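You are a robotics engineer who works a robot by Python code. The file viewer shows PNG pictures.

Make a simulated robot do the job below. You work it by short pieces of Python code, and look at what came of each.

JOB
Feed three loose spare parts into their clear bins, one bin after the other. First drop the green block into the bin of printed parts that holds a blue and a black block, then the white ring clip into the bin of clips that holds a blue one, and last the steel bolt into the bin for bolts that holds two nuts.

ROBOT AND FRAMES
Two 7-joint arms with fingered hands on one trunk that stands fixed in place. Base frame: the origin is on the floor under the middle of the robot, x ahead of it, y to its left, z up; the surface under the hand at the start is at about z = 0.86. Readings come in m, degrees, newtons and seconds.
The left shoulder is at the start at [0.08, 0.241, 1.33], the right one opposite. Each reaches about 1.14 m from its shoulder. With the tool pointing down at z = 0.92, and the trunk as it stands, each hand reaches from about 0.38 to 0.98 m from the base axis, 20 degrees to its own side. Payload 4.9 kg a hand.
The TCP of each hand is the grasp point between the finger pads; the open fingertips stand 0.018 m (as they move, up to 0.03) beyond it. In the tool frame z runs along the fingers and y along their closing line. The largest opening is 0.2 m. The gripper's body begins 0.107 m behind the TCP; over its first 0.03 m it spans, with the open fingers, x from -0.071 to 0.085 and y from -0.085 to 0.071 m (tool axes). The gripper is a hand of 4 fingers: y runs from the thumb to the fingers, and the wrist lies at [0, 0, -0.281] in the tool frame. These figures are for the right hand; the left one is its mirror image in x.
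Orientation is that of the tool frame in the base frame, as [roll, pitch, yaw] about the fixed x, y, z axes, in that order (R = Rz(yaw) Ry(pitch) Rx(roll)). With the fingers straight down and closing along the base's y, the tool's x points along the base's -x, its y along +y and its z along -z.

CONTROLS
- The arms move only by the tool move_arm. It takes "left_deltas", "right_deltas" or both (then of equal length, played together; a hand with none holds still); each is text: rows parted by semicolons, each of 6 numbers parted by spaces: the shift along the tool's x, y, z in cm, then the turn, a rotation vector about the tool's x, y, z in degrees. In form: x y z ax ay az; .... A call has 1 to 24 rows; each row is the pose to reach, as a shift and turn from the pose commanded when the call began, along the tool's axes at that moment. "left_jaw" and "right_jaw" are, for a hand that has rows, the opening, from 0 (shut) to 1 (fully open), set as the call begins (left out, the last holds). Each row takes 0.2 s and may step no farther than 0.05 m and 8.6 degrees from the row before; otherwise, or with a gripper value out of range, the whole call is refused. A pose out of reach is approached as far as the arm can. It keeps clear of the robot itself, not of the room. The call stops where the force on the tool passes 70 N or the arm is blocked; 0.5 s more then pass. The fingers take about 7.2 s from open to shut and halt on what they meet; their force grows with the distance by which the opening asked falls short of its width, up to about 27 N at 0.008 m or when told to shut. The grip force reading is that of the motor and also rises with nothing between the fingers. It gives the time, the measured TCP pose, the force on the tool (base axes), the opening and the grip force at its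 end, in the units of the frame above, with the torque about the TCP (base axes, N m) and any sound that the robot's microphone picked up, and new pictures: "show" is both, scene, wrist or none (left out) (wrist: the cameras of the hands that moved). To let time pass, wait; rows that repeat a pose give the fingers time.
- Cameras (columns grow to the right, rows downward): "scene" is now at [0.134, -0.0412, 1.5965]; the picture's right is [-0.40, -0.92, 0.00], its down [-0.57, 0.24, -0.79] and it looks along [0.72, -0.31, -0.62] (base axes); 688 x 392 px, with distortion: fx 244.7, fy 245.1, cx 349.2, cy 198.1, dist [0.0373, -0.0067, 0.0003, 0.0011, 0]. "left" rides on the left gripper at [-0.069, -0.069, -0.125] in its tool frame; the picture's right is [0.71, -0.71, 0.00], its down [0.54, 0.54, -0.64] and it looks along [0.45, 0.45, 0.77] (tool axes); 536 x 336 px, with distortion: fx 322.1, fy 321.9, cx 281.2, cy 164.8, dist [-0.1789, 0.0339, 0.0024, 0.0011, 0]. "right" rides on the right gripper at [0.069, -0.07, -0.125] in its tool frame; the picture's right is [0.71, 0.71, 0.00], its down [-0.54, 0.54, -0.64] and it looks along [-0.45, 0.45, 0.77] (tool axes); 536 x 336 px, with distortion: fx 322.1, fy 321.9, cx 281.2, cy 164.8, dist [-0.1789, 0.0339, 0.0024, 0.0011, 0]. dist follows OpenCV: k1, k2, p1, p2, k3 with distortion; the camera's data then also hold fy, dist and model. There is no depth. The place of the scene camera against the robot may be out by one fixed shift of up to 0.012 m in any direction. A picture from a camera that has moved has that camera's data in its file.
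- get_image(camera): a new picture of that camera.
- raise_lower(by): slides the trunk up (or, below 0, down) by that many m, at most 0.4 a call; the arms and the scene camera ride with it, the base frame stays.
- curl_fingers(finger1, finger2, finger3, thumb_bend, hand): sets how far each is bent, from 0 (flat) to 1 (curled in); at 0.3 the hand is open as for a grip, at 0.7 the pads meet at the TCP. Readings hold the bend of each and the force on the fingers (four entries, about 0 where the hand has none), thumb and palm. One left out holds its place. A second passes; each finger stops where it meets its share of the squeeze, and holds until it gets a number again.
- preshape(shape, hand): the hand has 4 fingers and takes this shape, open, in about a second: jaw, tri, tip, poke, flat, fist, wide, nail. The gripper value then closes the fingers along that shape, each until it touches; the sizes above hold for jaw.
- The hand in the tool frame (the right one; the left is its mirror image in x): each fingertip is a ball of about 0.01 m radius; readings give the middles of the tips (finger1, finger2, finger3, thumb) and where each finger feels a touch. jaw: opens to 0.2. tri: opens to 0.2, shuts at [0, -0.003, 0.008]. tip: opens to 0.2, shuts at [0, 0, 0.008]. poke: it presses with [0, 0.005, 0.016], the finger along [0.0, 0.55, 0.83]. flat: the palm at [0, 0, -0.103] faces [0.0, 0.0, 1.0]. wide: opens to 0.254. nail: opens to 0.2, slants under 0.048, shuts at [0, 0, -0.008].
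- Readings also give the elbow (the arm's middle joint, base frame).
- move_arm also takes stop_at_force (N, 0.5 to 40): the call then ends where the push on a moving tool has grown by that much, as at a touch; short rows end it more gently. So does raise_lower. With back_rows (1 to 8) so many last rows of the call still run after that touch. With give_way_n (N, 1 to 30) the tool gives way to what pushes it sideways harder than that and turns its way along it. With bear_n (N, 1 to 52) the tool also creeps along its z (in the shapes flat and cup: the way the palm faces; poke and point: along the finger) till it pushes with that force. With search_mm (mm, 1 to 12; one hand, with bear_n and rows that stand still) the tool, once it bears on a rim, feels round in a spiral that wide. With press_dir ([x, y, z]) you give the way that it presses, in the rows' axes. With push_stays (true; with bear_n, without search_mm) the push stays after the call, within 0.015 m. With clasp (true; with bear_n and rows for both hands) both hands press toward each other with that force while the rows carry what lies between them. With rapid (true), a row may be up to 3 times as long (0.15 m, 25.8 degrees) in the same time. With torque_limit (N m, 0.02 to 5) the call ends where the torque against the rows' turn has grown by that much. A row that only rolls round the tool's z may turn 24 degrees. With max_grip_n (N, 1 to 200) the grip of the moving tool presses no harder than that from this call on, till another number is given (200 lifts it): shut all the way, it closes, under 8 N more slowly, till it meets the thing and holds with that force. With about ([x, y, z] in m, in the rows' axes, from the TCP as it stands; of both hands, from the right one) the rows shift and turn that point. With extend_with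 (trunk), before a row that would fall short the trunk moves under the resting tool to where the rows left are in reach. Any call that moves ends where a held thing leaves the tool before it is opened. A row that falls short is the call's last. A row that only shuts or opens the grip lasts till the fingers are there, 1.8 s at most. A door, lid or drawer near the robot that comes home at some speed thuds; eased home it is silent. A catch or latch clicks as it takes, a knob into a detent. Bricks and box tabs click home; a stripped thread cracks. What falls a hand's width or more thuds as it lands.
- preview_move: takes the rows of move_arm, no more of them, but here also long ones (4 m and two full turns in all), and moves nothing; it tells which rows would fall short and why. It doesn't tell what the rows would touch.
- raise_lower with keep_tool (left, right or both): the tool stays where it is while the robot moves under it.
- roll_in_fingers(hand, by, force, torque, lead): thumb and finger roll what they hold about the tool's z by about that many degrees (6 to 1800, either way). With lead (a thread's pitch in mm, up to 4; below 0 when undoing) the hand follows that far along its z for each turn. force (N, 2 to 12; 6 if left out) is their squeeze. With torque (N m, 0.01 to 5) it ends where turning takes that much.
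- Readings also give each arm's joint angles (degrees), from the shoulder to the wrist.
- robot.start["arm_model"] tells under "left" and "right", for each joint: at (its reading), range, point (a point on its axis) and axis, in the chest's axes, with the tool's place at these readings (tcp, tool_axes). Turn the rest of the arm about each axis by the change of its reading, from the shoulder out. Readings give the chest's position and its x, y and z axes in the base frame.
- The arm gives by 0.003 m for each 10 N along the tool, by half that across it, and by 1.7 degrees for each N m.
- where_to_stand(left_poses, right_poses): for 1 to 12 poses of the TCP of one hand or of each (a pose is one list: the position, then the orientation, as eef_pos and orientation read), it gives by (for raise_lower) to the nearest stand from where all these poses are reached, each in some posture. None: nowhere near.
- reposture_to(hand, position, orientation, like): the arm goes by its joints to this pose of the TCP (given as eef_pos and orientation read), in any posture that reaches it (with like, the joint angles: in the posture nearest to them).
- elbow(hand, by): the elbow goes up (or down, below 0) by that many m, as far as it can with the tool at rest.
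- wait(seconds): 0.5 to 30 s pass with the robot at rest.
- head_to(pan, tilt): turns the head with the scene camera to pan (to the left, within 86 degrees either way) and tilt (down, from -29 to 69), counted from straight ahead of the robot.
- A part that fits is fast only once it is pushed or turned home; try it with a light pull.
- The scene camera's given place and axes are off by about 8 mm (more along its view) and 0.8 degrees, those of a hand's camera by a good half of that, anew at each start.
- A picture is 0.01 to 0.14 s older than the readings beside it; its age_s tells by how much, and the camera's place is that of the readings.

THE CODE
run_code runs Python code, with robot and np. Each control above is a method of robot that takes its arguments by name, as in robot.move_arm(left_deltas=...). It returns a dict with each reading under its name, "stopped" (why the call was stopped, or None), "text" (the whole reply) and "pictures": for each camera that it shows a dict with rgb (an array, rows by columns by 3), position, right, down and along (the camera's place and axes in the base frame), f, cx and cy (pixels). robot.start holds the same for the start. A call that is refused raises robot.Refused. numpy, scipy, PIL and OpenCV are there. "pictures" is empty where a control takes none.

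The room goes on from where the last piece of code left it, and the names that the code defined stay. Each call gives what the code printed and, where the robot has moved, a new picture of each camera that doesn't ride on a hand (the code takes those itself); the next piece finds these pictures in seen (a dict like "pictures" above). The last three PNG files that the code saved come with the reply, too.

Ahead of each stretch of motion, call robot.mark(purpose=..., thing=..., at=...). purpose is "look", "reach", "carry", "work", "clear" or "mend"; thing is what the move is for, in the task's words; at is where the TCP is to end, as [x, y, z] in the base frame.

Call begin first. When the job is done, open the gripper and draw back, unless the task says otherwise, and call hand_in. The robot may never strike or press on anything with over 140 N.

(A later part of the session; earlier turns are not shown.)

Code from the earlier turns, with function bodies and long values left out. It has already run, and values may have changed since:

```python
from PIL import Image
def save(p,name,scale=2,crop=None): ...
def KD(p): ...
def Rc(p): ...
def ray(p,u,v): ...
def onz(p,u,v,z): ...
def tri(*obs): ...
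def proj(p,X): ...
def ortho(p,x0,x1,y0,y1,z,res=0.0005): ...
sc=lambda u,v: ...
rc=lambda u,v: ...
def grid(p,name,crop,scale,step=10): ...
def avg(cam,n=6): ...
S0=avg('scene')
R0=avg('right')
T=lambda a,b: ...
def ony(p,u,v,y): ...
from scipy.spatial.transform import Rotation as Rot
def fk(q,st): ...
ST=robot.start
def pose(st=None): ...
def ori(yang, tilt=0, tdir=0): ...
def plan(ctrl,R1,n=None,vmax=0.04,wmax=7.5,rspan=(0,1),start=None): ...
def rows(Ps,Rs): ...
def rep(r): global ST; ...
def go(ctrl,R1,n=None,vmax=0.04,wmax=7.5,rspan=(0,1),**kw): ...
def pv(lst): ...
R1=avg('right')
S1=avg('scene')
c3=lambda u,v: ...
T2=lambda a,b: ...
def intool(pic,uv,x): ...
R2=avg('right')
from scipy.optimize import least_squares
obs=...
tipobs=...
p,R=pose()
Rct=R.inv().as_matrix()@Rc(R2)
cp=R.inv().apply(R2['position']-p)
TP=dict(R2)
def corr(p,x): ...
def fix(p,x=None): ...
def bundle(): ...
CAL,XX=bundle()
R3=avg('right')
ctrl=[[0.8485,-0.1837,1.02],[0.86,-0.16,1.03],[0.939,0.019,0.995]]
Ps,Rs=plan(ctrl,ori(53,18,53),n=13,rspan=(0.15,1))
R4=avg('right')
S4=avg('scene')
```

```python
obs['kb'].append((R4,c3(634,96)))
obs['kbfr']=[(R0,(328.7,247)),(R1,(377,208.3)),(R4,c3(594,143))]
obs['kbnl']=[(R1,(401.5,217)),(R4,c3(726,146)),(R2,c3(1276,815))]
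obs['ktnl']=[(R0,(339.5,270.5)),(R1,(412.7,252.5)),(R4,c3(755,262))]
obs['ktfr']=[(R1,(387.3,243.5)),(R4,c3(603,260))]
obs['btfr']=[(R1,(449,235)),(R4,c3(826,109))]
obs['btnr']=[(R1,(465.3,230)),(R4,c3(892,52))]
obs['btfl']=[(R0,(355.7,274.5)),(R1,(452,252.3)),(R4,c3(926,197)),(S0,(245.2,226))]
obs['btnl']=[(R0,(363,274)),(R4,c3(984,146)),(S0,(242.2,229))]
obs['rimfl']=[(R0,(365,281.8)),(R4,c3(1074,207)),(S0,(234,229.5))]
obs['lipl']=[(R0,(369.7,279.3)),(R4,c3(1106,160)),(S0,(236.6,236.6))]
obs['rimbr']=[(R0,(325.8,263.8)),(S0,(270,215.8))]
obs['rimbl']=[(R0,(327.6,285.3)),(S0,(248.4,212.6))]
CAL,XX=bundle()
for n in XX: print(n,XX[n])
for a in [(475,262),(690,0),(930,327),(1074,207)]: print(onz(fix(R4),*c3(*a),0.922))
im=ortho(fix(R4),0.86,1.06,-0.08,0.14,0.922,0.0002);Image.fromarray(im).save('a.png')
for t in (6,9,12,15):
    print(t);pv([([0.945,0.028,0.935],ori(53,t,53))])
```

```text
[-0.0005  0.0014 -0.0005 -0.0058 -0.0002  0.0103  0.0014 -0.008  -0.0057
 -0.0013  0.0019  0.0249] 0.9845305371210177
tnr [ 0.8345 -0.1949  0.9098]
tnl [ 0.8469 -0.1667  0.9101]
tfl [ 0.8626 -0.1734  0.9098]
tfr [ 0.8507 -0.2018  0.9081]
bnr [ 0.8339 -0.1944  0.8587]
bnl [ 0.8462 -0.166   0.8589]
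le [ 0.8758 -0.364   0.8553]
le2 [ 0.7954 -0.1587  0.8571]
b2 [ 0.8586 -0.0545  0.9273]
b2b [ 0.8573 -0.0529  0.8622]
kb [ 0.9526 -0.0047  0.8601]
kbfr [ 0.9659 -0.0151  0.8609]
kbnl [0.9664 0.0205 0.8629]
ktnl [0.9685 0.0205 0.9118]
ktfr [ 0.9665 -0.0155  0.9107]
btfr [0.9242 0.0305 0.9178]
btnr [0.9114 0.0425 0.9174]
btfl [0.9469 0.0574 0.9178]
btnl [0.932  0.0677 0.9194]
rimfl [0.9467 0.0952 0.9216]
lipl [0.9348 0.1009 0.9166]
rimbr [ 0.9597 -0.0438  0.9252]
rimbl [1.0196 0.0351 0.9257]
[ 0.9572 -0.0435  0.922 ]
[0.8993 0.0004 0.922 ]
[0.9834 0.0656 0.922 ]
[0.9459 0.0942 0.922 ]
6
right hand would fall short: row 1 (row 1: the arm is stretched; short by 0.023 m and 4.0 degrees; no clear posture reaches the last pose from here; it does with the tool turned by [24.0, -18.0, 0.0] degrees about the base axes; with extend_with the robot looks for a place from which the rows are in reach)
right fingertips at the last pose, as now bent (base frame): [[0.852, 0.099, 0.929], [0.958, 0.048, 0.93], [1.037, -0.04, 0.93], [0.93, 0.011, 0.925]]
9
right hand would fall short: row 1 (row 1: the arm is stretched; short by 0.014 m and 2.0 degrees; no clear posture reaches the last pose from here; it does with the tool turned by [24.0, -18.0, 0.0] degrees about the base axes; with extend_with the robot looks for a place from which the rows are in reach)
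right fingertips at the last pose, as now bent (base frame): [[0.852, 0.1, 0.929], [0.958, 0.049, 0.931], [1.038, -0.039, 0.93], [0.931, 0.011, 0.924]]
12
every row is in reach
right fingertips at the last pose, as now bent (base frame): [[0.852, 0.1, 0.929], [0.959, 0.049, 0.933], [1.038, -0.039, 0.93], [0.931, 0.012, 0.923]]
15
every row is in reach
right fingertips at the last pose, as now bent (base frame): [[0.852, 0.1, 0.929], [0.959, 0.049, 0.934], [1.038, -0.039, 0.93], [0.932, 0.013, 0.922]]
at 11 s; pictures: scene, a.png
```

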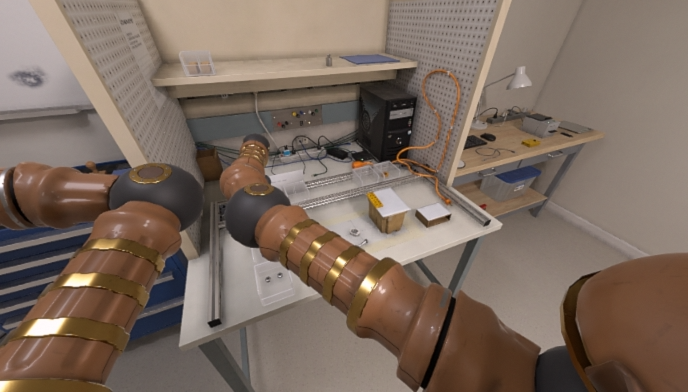

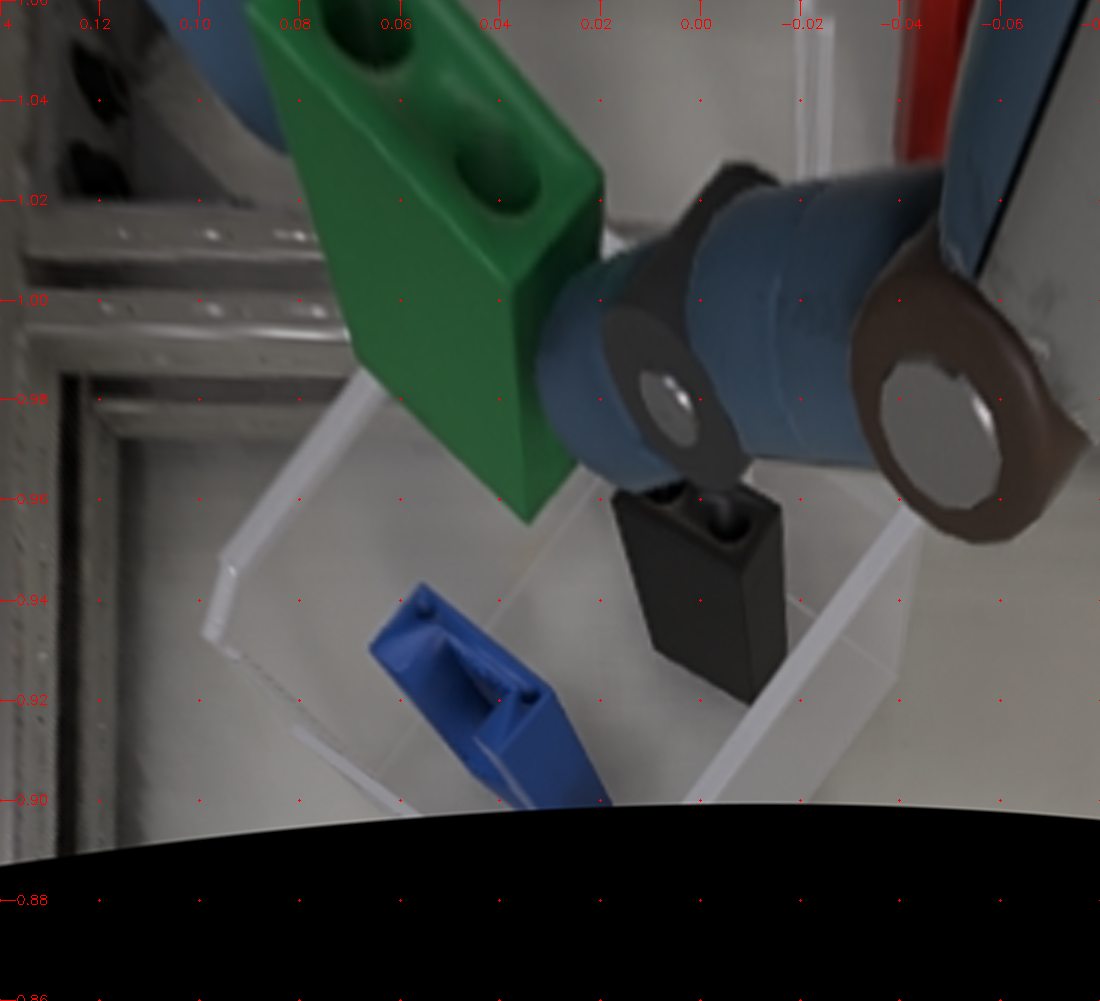

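```python
p,R=pose()
for n,a,x in [('thumb dip',(701,321),0.009),('thumb pip',(462,318),0.011),('f dip',(1056,588),0.009),('f pip',(1166,812),0.011)]: print(n,intool(fix(R4),c3(*a),x))
for a in [(829,240),(938,339),(819,392),(954,499)]: print(intool(fix(R4),c3(*a),0.009))
def clear(th,c,h,op=0.004):
    t=np.radians(th);ey=np.array([np.cos(t),np.sin(t)]);ez=np.array([np.sin(t),-np.cos(t)]);out=[]
    for ch,s in (([(-0.024-op,0.008),(-0.039-op,-0.014),(-0.066-op,-0.046)],-1),([(0.024+op,0.008),(0.044+op,-0.010),(0.064+op,-0.046)],1)):
        ch=np.array(ch);u=np.linspace(0,2,60);q=np.stack([np.interp(u,[0,1,2],ch[:,j]) for j in (0,1)],1);rad=np.interp(u,[0,1,2],[0.009,0.011,0.013])
        W=np.array([c,h])+q[:,:1]*ey+q[:,1:]*ez
        d=np.hypot(np.maximum(abs(W[:,0]-s*0.0505)-0.0015,0),np.maximum(W[:,1]-0.925,0))-rad
        out.append(d.min())
    return np.array(out),(np.array([c,h])-0.016*ey+0.045*ez)[1]-0.861
for h in (0.935,0.93,0.925):
    for c in (0,0.003,0.006): print(h,c,clear(14,c,h))
wv=np.array([.602,.799,0]);B1=np.array([0.9486,0.0255,0])
for t in (13,14,15): pv([(B1+wv*0.003+[0,0,0.93],ori(53,t,53))])
```

```text
thumb dip [ 0.009  -0.0349 -0.014 ]
thumb pip [ 0.011  -0.0616 -0.0473]
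f dip [ 0.009   0.0434 -0.0103]
f pip [ 0.011   0.0584 -0.0495]
[ 0.009  -0.0116  0.0452]
[0.009  0.0195 0.0444]
[ 0.009  -0.0133 -0.0087]
[ 0.009   0.0167 -0.0083]
0.935 0 (array([0.0018, 0.0122]), np.float64(0.026465941987985464))
0.935 0.003 (array([0.0037, 0.0098]), np.float64(0.026465941987985464))
0.935 0.006 (array([0.0054, 0.0075]), np.float64(0.026465941987985464))
0.93 0 (array([-0.0021,  0.0091]), np.float64(0.02146594198798546))
0.93 0.003 (array([-0.0004,  0.0067]), np.float64(0.02146594198798546))
0.93 0.006 (array([0.0013, 0.0044]), np.float64(0.02146594198798546))
0.925 0 (array([-0.0062,  0.006 ]), np.float64(0.016465941987985455))
0.925 0.003 (array([-0.0046,  0.0037]), np.float64(0.016465941987985455))
0.925 0.006 (array([-0.0029,  0.0013]), np.float64(0.016465941987985455))
every row is in reach
right fingertips at the last pose, as now bent (base frame): [[0.857, 0.1, 0.924], [0.964, 0.049, 0.928], [1.043, -0.039, 0.925], [0.937, 0.012, 0.917]]
every row is in reach
right fingertips at the last pose, as now bent (base frame): [[0.858, 0.1, 0.924], [0.964, 0.049, 0.928], [1.043, -0.039, 0.925], [0.937, 0.012, 0.917]]
every row is in reach
right fingertips at the last pose, as now bent (base frame): [[0.858, 0.1, 0.924], [0.964, 0.049, 0.929], [1.043, -0.039, 0.925], [0.937, 0.012, 0.917]]
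at 11 s; pictures: scene
```

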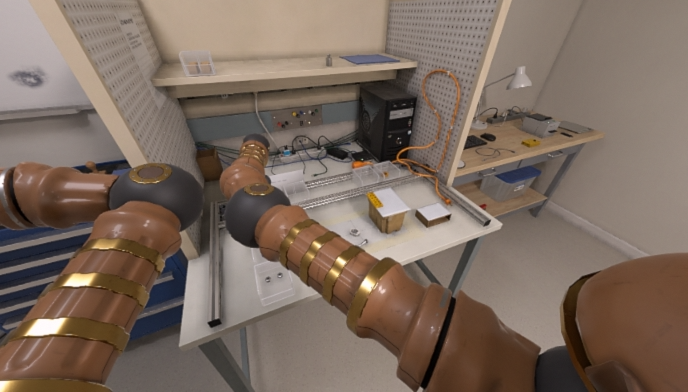

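```python
tgt=B1+wv*0.006+[0,0,0.933]
Ps,Rs=plan([tgt+[-0.002,-0.003,0.04],tgt],ori(53,15,53),n=7)
print(robot.preview_move(right_deltas=rows(Ps,Rs))['text'])
robot.mark(purpose='carry',thing='green block',at=list(map(float,tgt)))
r=rep(robot.move_arm(right_deltas=rows(Ps,Rs)))
R5=avg('right');ST5=ST
grid(R5,'a.png',(0,0,536,336),3,20)
```

```text
every row is in reach
right fingertips at the last pose, as now bent (base frame): [[0.859, 0.102, 0.928], [0.966, 0.051, 0.932], [1.045, -0.037, 0.928], [0.939, 0.015, 0.92]]
time: 13.2
right_eef_pos: [0.9549, 0.0326, 0.9327]
right_orientation: [164.9, 0.1, 143.0]
right_contact_force: [-0.5, -0.2, -1.2]
right_moment: [-0.03, -0.04, 0.01]
right_width: 0.0271
right_grip_force: 8.2
right_shape: tip
right_bend: [0.26, 0.65, 0.26, 0.64]
right_finger forces: [0.1, 8.2, 0.1, 0.0, 8.0, 0.0]
right_fingertips: [[0.1156, -0.0002, 0.0062], [0.0003, 0.0237, 0.0077], [-0.1165, 0.0002, 0.006], [0.0003, -0.023, 0.0076]]
right_touch: [-, [0.0, 0.017, 0.0083], -, [-0.0004, -0.0163, 0.0079]]
right_joint angles: [-26.1, 84.0, 100.7, 24.2, 95.1, 70.5, 125.7]
right_elbow: [0.4989, -0.0802, 1.2745]
right joints allow a turn about the tool's z of: [40.0, -310.0]
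trunk travel left (down, up): [-0.348, 0.492]
chest position: [0.007, 0.0018, 1.3293]
chest axes: [[1.0, 0.0, -0.0057], [0.0, 1.0, -0.0013], [0.0057, 0.0013, 1.0]]
head pan, tilt: [-23.3, 37.7]
at 13 s; pictures: scene, a.png
```

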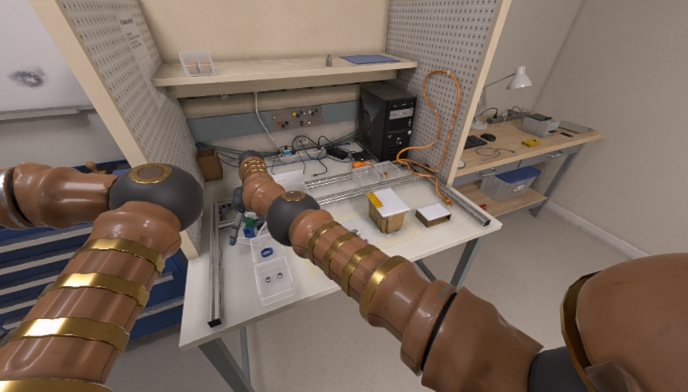

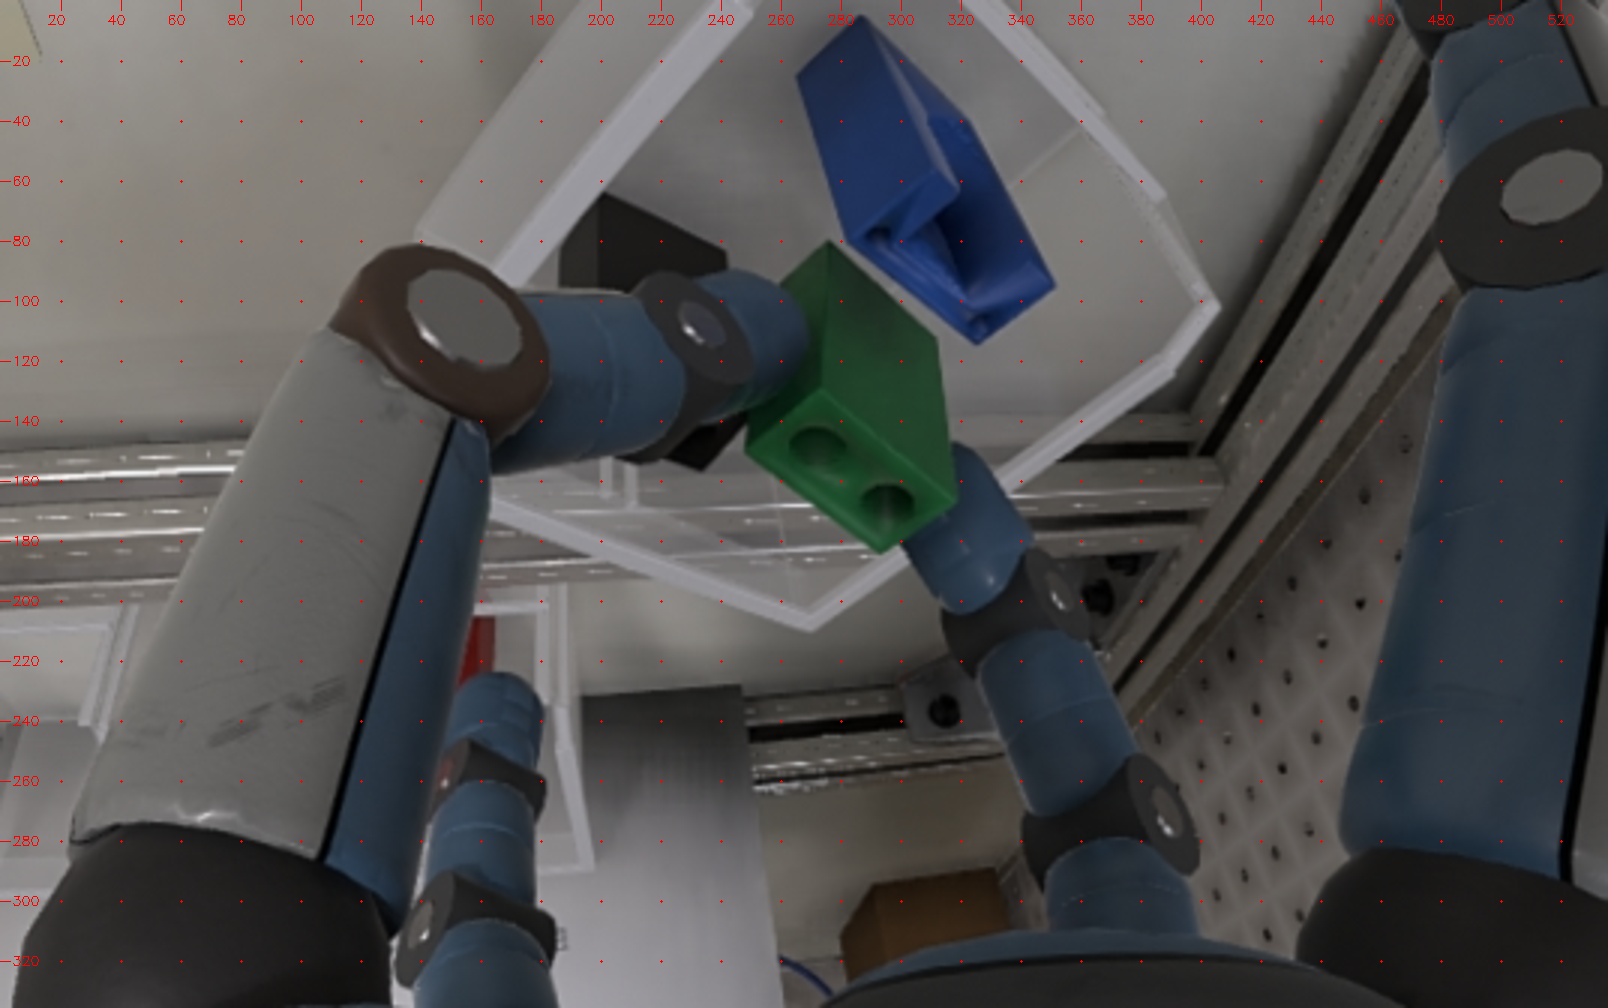

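```python
robot.mark(purpose='clear',thing='green block',at=list(map(float,tgt)))
r=rep(robot.move_arm(right_deltas='0 0 0 0 0 0',right_jaw=0.178))
R6=avg('right')
grid(R6,'a.png',(0,0,536,336),3,20)
```

```text
time: 14.5
right_eef_pos: [0.9549, 0.0324, 0.9328]
right_orientation: [164.9, 0.1, 143.0]
right_contact_force: [-0.7, -1.0, 0.0]
right_mean force: [0.01, -0.16, 0.0]
right_moment: [0.02, 0.0, 0.0]
right_width: 0.0367
right_grip_force: 0.0
right_shape: tip
right_bend: [0.26, 0.63, 0.26, 0.62]
right_finger forces: [0.0, 0.4, 0.1, 0.0, 0.0, 0.0]
right_fingertips: [[0.1156, -0.0002, 0.0062], [-0.0001, 0.0265, 0.0076], [-0.1165, 0.0002, 0.006], [0.0002, -0.0266, 0.0068]]
right_touch: [-, [0.0003, 0.0347, 0.0139], -, -]
right_joint angles: [-26.1, 84.0, 100.7, 24.2, 95.1, 70.5, 125.7]
right_elbow: [0.4989, -0.0802, 1.2745]
right joints allow a turn about the tool's z of: [40.0, -310.0]
trunk travel left (down, up): [-0.348, 0.492]
chest position: [0.007, 0.0016, 1.3293]
chest axes: [[1.0, 0.0, -0.0057], [0.0, 1.0, -0.0011], [0.0057, 0.0011, 1.0]]
head pan, tilt: [-23.3, 37.7]
at 14 s; pictures: scene, a.png
```

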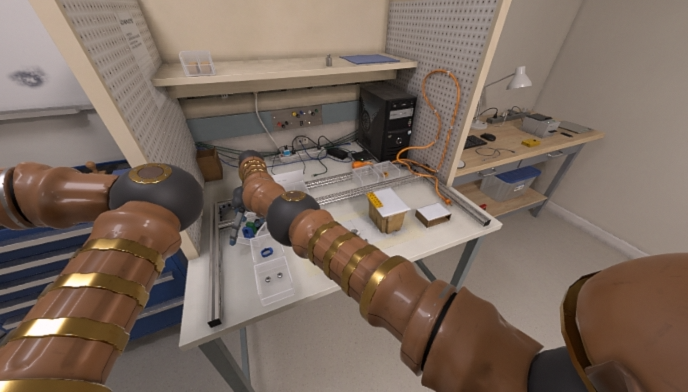

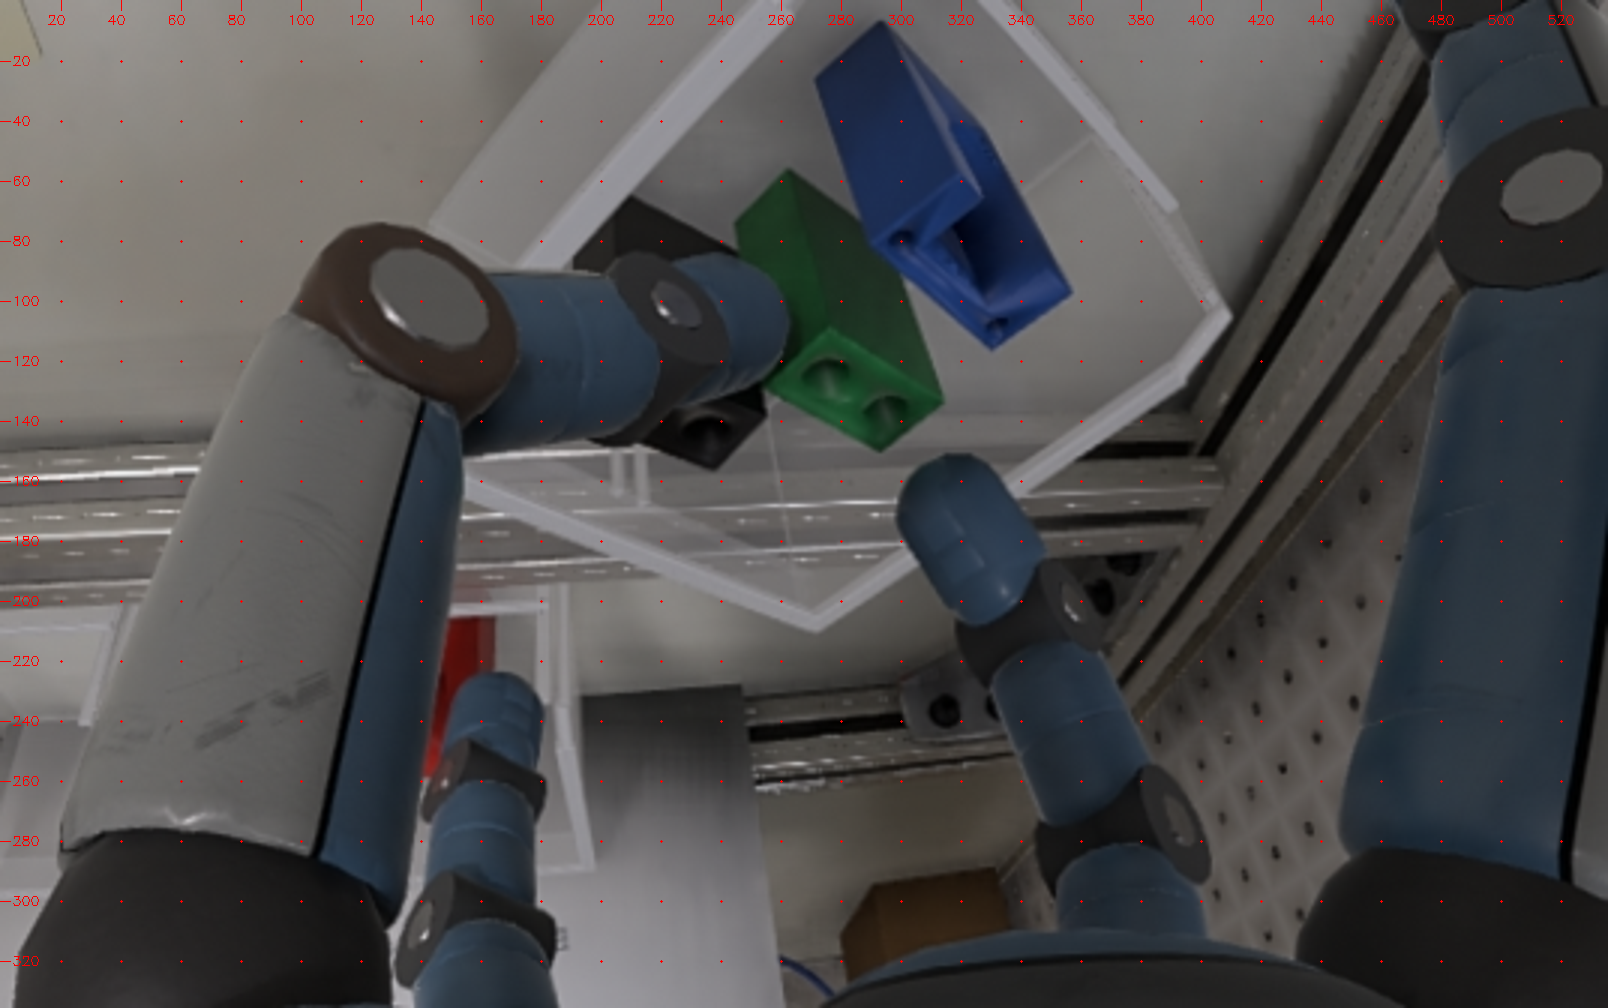

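```python
grid(R0,'a.png',(100,0,350,180),6)
Image.fromarray(ortho(fix(R0),0.66,0.86,-0.46,-0.26,0.868,0.0002)).save('b.png')
Image.fromarray(ortho(fix(S1),0.66,0.86,-0.46,-0.26,0.868,0.0002)).save('c.png')
T3=lambda a,b:tri((fix(S1),*a),(fix(R0),*b))
print('lid nl',T3((382.5,216.7),(269.5,100)))
print('lid nr',T3((410,208.5),(191,28)))
print('lid fr',T3((389.8,187.3),(117,118.5)))
print('lid fl',T3((365.5,193.5),(191,168.5)))
print('ring',T3((354,231),(283,125.5)))
print('bolt head',T3((365.6,240.5),(301.5,93.5)))
print('bolt tip',T3((355.8,247.5),(330.5,105.7)))
```

```text
lid nl (array([ 0.7252, -0.4347,  0.9675]), [0.0029, 0.0029])
lid nr (array([ 0.7214, -0.5602,  0.9645]), [0.0013, 0.0013])
lid fr (array([ 0.8878, -0.5673,  0.9632]), [0.0049, 0.0049])
lid fl (array([ 0.8834, -0.4425,  0.9713]), [0.0044, 0.0044])
ring (array([ 0.7906, -0.346 ,  0.8646]), [0.0002, 0.0002])
bolt head (array([ 0.7268, -0.367 ,  0.8613]), [0.0011, 0.0011])
bolt tip (array([ 0.7096, -0.3159,  0.8612]), [0.0, 0.0])
at 14 s; pictures: a.png, b.png, c.png
```

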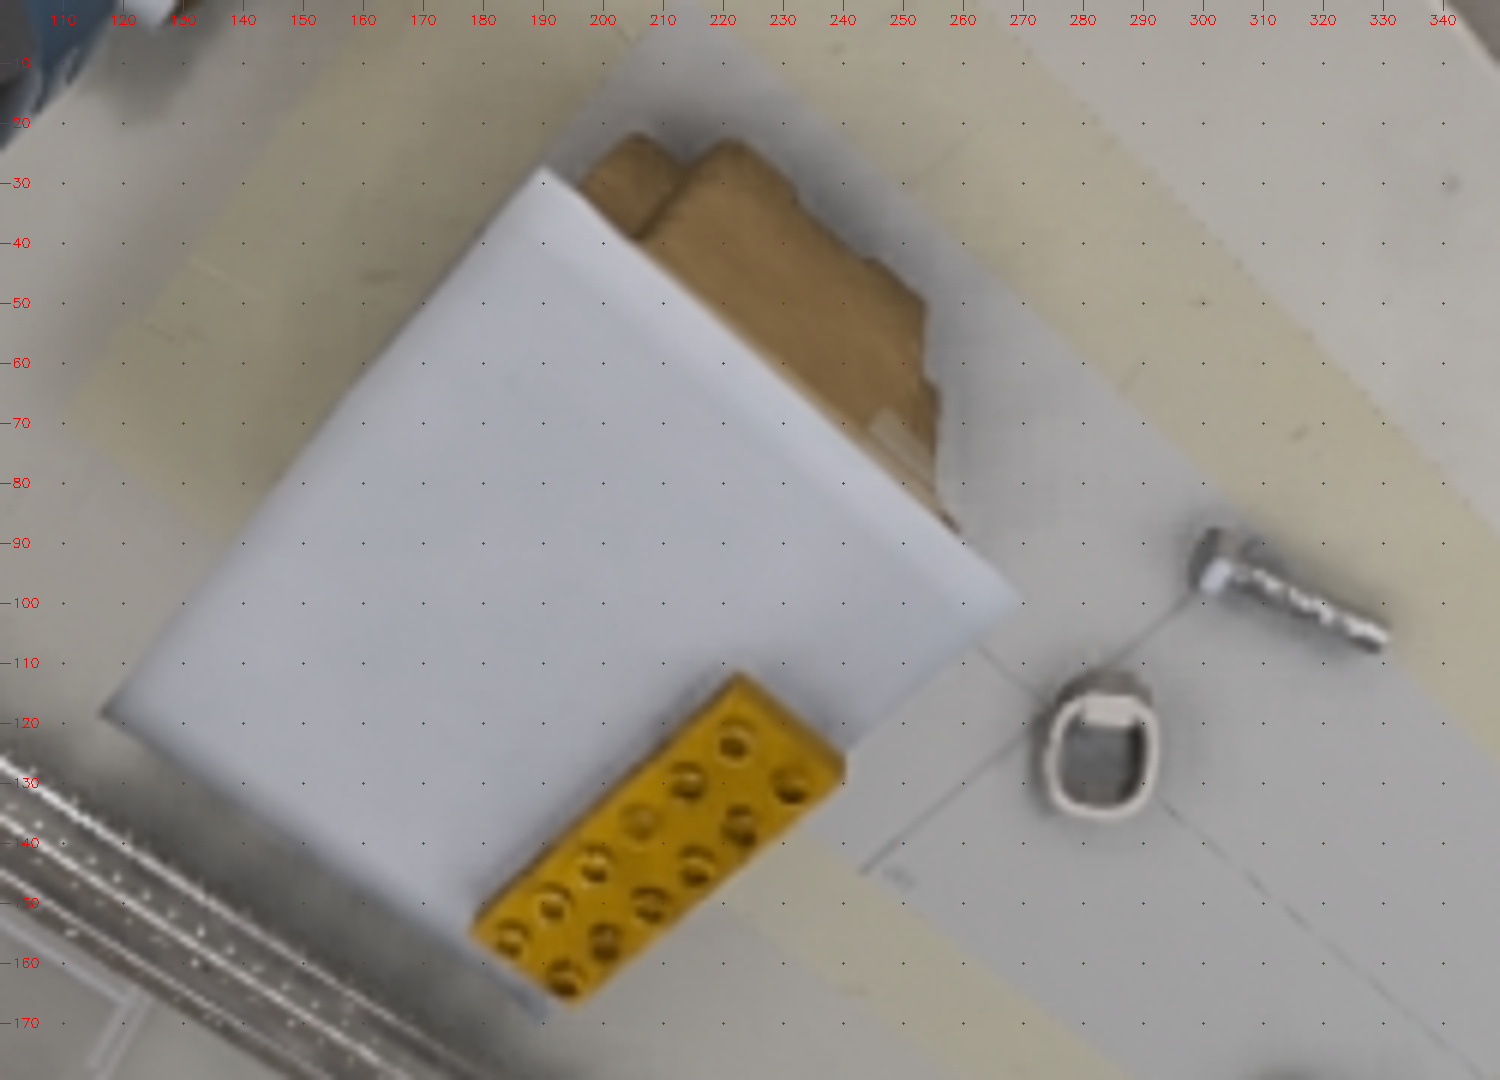

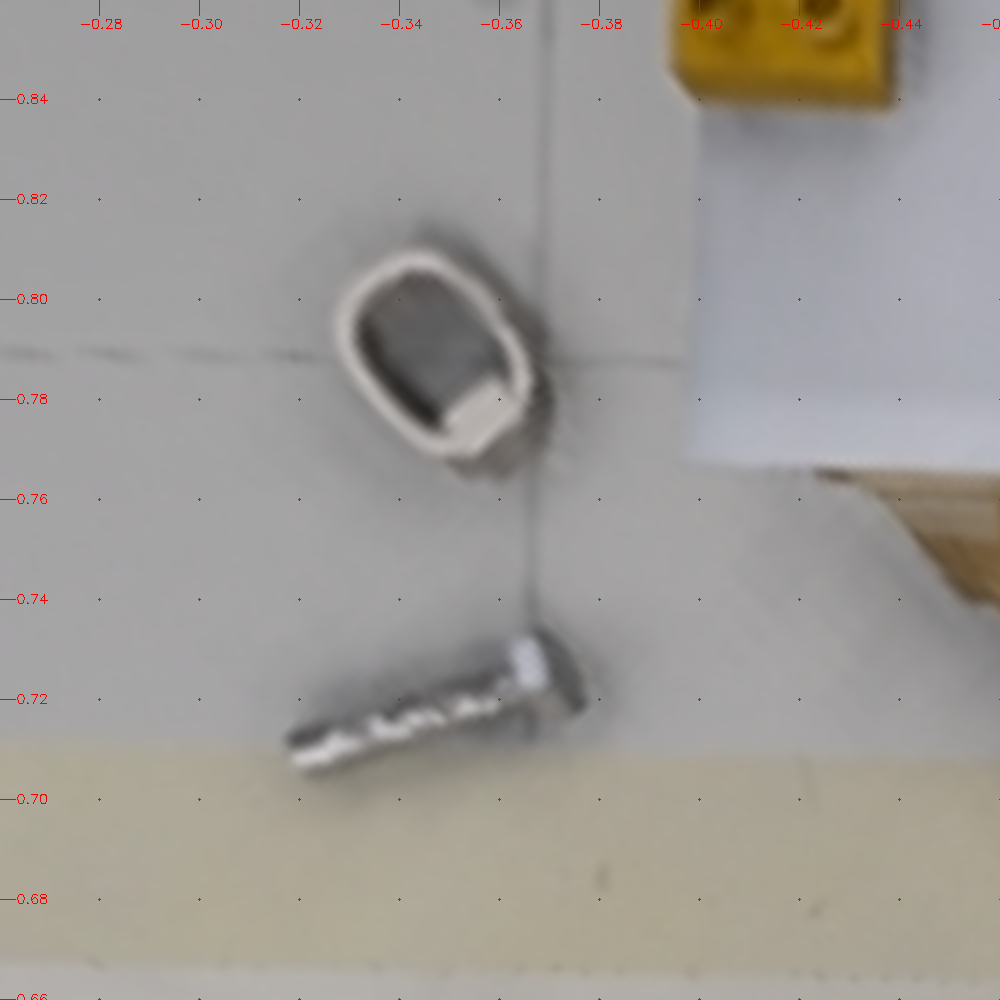

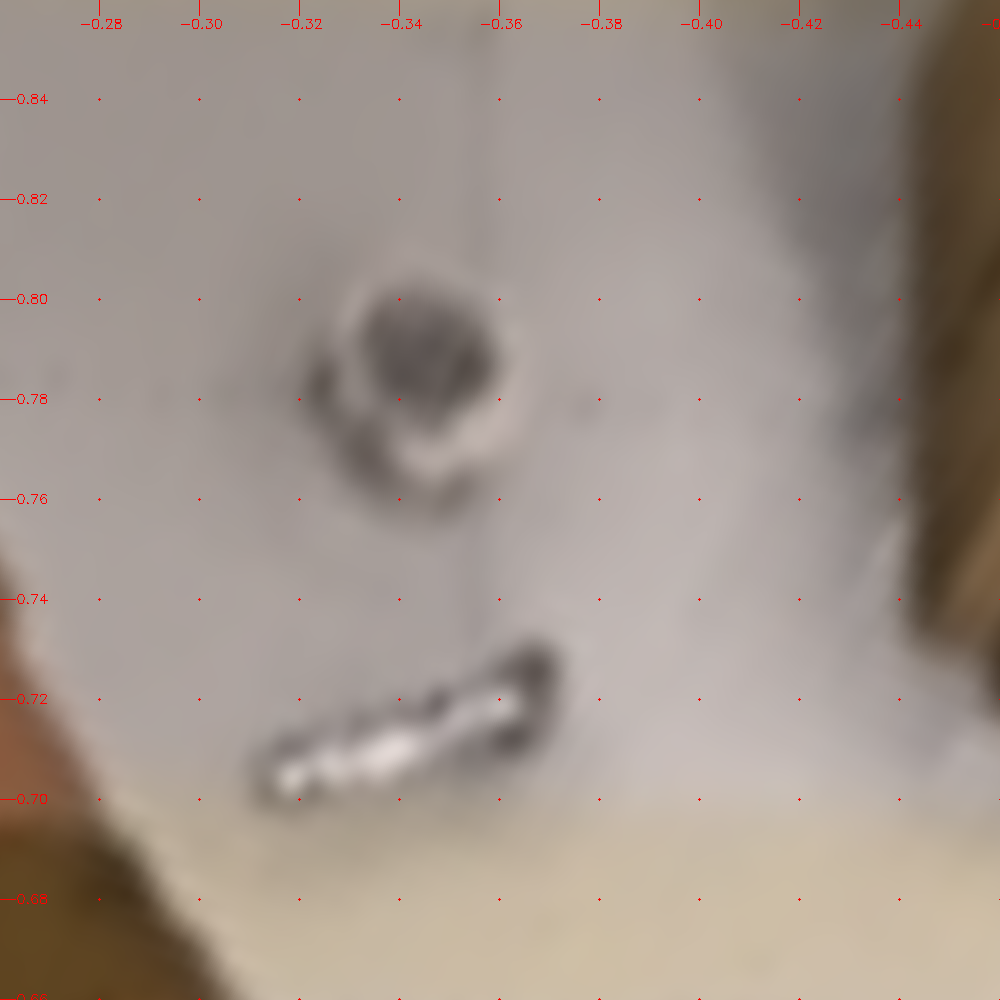

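```python
p,R=pose()
hov=[0.789,-0.325,1.02]
Ps,Rs=plan([p+[-0.012,-0.016,0.11],[0.90,-0.08,1.06],hov],ori(35),n=16,rspan=(0.1,0.9))
print(Ps[:6]);print(robot.preview_move(right_deltas=rows(Ps,Rs))['text'])
robot.mark(purpose='reach',thing='white ring clip',at=[0.789,-0.347,0.877])
r=rep(robot.move_arm(right_deltas=rows(Ps,Rs)))
R7=avg('right');S7=avg('scene')
r=rep(robot.curl_fingers(finger1=0.6,finger2=0.575,finger3=0.6,thumb_bend=0.575,hand='right'))
R8=avg('right')
grid(R7,'a.png',(0,0,536,336),3,20)
grid(R8,'b.png',(0,0,536,336),3,20)
```

```text
[[ 0.9544  0.0318  0.9369]
 [ 0.9528  0.0293  0.949 ]
 [ 0.9492  0.0231  0.9684]
 [ 0.9419  0.0091  0.9927]
 [ 0.9292 -0.0171  1.0159]
 [ 0.9136 -0.0507  1.0302]]
every row is in reach
right fingertips at the last pose, as now bent (base frame): [[0.72, -0.232, 1.014], [0.809, -0.311, 1.012], [0.853, -0.421, 1.014], [0.765, -0.342, 1.012]]
time: 18.1
right_eef_pos: [0.7872, -0.3266, 1.0213]
right_orientation: [179.6, 0.0, 125.1]
right_contact_force: [0.7, 0.0, -0.4]
right_moment: [-0.01, 0.0, -0.02]
right_width: 0.0356
right_grip_force: 0.1
right_shape: tip
right_bend: [0.0, 0.63, 0.0, 0.62]
right_finger forces: [0.0, 0.0, 0.1, 0.0, 0.0, 0.1]
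right_fingertips: [[0.1446, -0.0008, -0.0109], [-0.0004, 0.0266, 0.0091], [-0.1436, -0.0007, -0.0112], [0.0002, -0.0266, 0.0068]]
right_joint angles: [-31.6, 93.3, 97.3, 82.0, 86.3, 83.0, 94.9]
right_elbow: [0.4819, -0.0423, 1.3509]
right joints allow a turn about the tool's z of: [70.0, -270.0]
trunk travel left (down, up): [-0.348, 0.492]
chest position: [0.0079, -0.0003, 1.3298]
chest axes: [[1.0, 0.0, -0.0055], [0.0, 1.0, -0.0006], [0.0055, 0.0006, 1.0]]
head pan, tilt: [-23.3, 37.7]
time: 19.3
right_eef_pos: [0.7873, -0.3263, 1.0214]
right_orientation: [179.8, 0.0, 125.0]
right_contact_force: [-0.5, 0.0, -0.4]
right_mean force: [-0.08, -0.04, 0.14]
right_moment: [0.01, 0.01, 0.0]
right_width: 0.1171
right_grip_force: 0.2
right_shape: fingers
right_bend: [0.18, 0.61, 0.18, 0.58]
right_finger forces: [0.1, 0.1, 0.1, 0.1, 0.0, 0.0]
right_fingertips: [[0.1262, 0.0001, 0.0018], [-0.0005, 0.0328, 0.008], [-0.1262, -0.0003, 0.002], [0.0002, -0.0398, 0.0081]]
right_joint angles: [-31.7, 93.3, 97.3, 82.0, 86.3, 83.0, 95.0]
right_elbow: [0.4793, -0.0427, 1.3516]
trunk travel left (down, up): [-0.348, 0.492]
chest position: [0.0078, -0.0003, 1.3298]
chest axes: [[1.0, 0.0, -0.0054], [0.0, 1.0, -0.0006], [0.0054, 0.0006, 1.0]]
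head pan, tilt: [-23.3, 37.7]
at 19 s; pictures: scene, a.png, b.png
```

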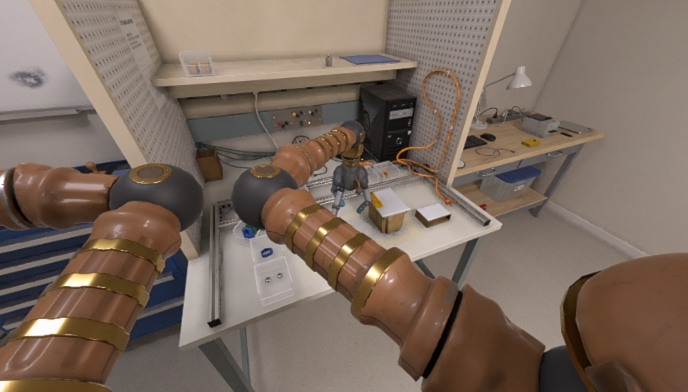

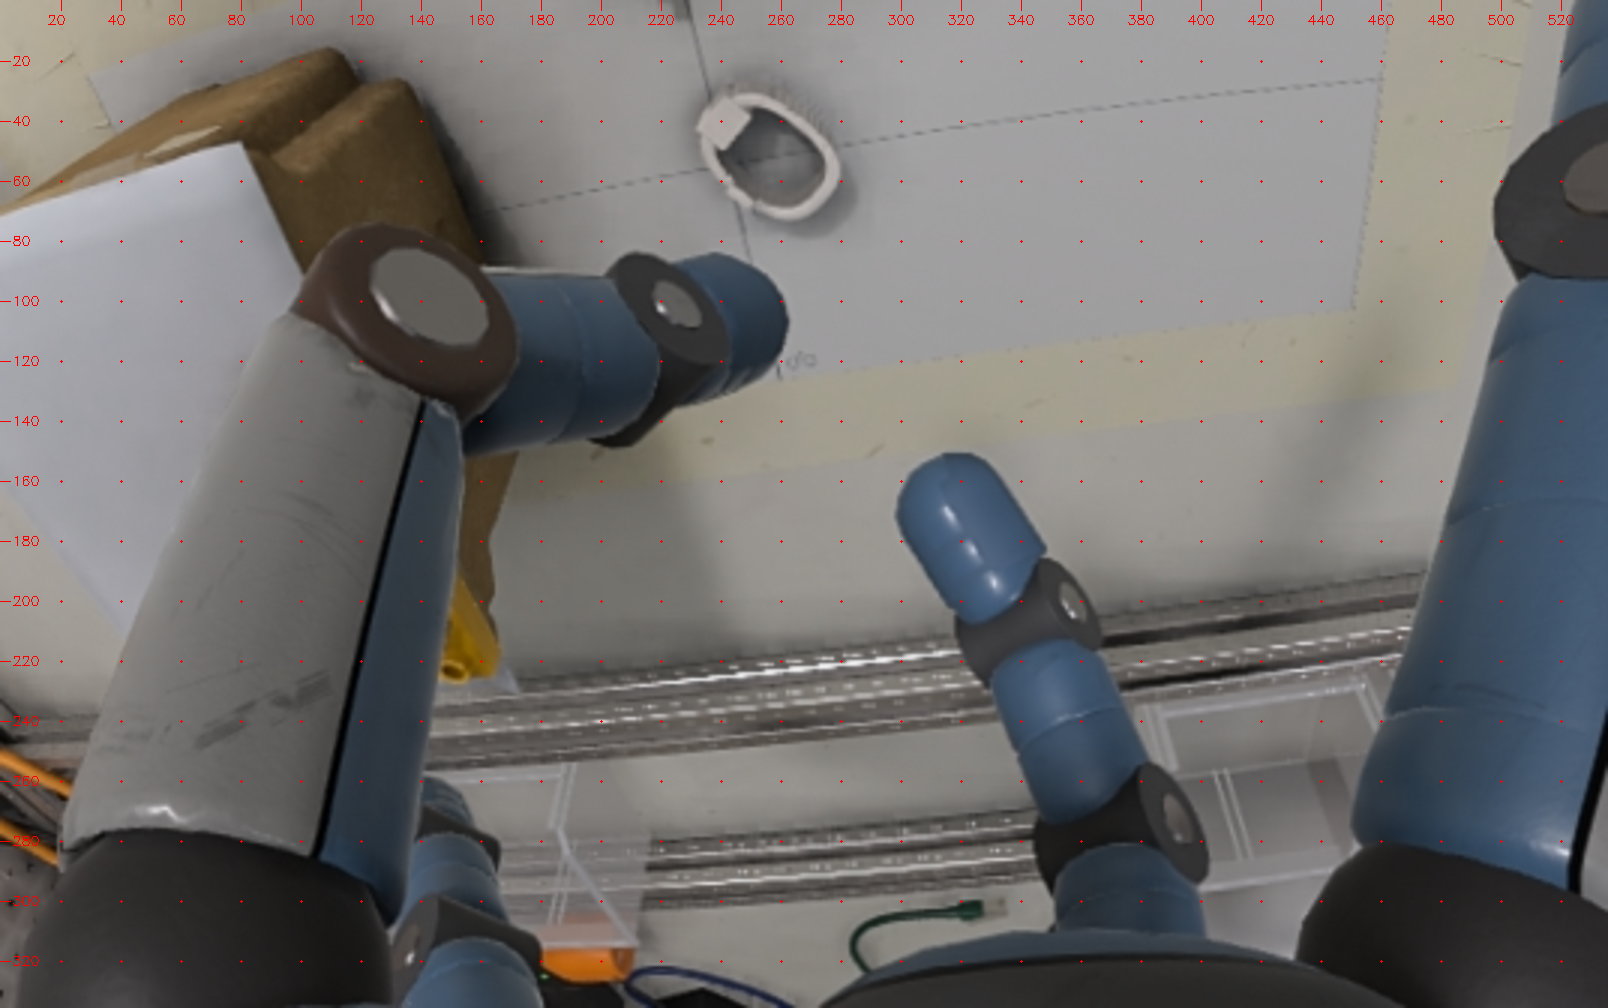

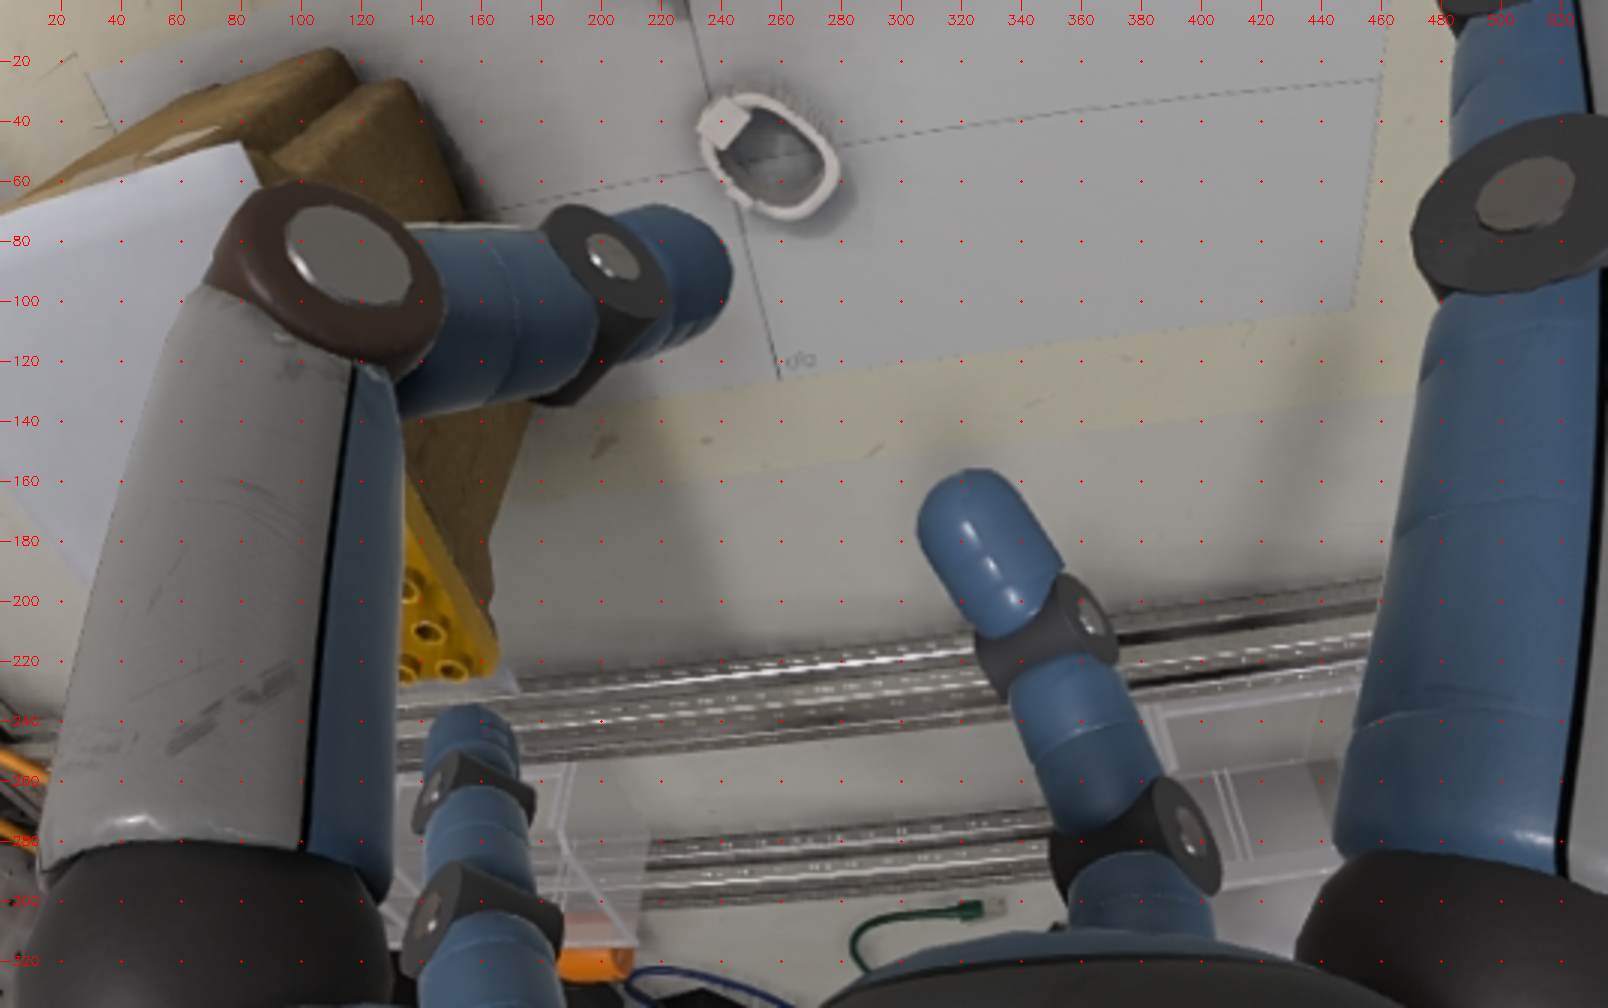

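```python
r=robot.get_image(camera='right');print(r['text'])
R8=avg('right')
grid(R8,'b.png',(0,0,536,336),3,20)
obs['le'].append((R7,c3(779,379)))
obs['le2'].append((R7,c3(1381,78)))
obs['lidnl']=[(R0,(269.5,100)),(R7,c3(241,142)),(S1,(382.5,216.7))]
obs['lidfl']=[(R0,(189.5,169.5)),(R7,c3(520,693))]
obs['yel']=[(R0,(195.5,167.5)),(R7,c3(497,673))]
obs['rlock']=[(R0,(284.2,117.7)),(R7,c3(724,122))]
obs['rc']=[(R0,(283,125.5)),(R7,c3(768,157))]
CAL,XX=bundle()
for n in ['le','le2','lidnl','lidfl','yel','rlock','rc']: print(n,XX[n])
Image.fromarray(ortho(fix(R7),0.70,0.90,-0.46,-0.26,0.87,0.0002)).save('c.png')
```

```text
taken
[-0.0006  0.0014  0.0002 -0.006  -0.0011  0.0094  0.001  -0.0104 -0.0038
 -0.0021  0.0012  0.0194] 0.9565291673371549
le [ 0.8766 -0.3644  0.8552]
le2 [ 0.7955 -0.1595  0.8595]
lidnl [ 0.7259 -0.4347  0.9709]
lidfl [ 0.8923 -0.4415  0.9734]
yel [ 0.8762 -0.4398  0.9796]
rlock [ 0.7767 -0.3581  0.87  ]
rc [ 0.7899 -0.3481  0.8688]
at 19 s; pictures: b.png, c.png
```

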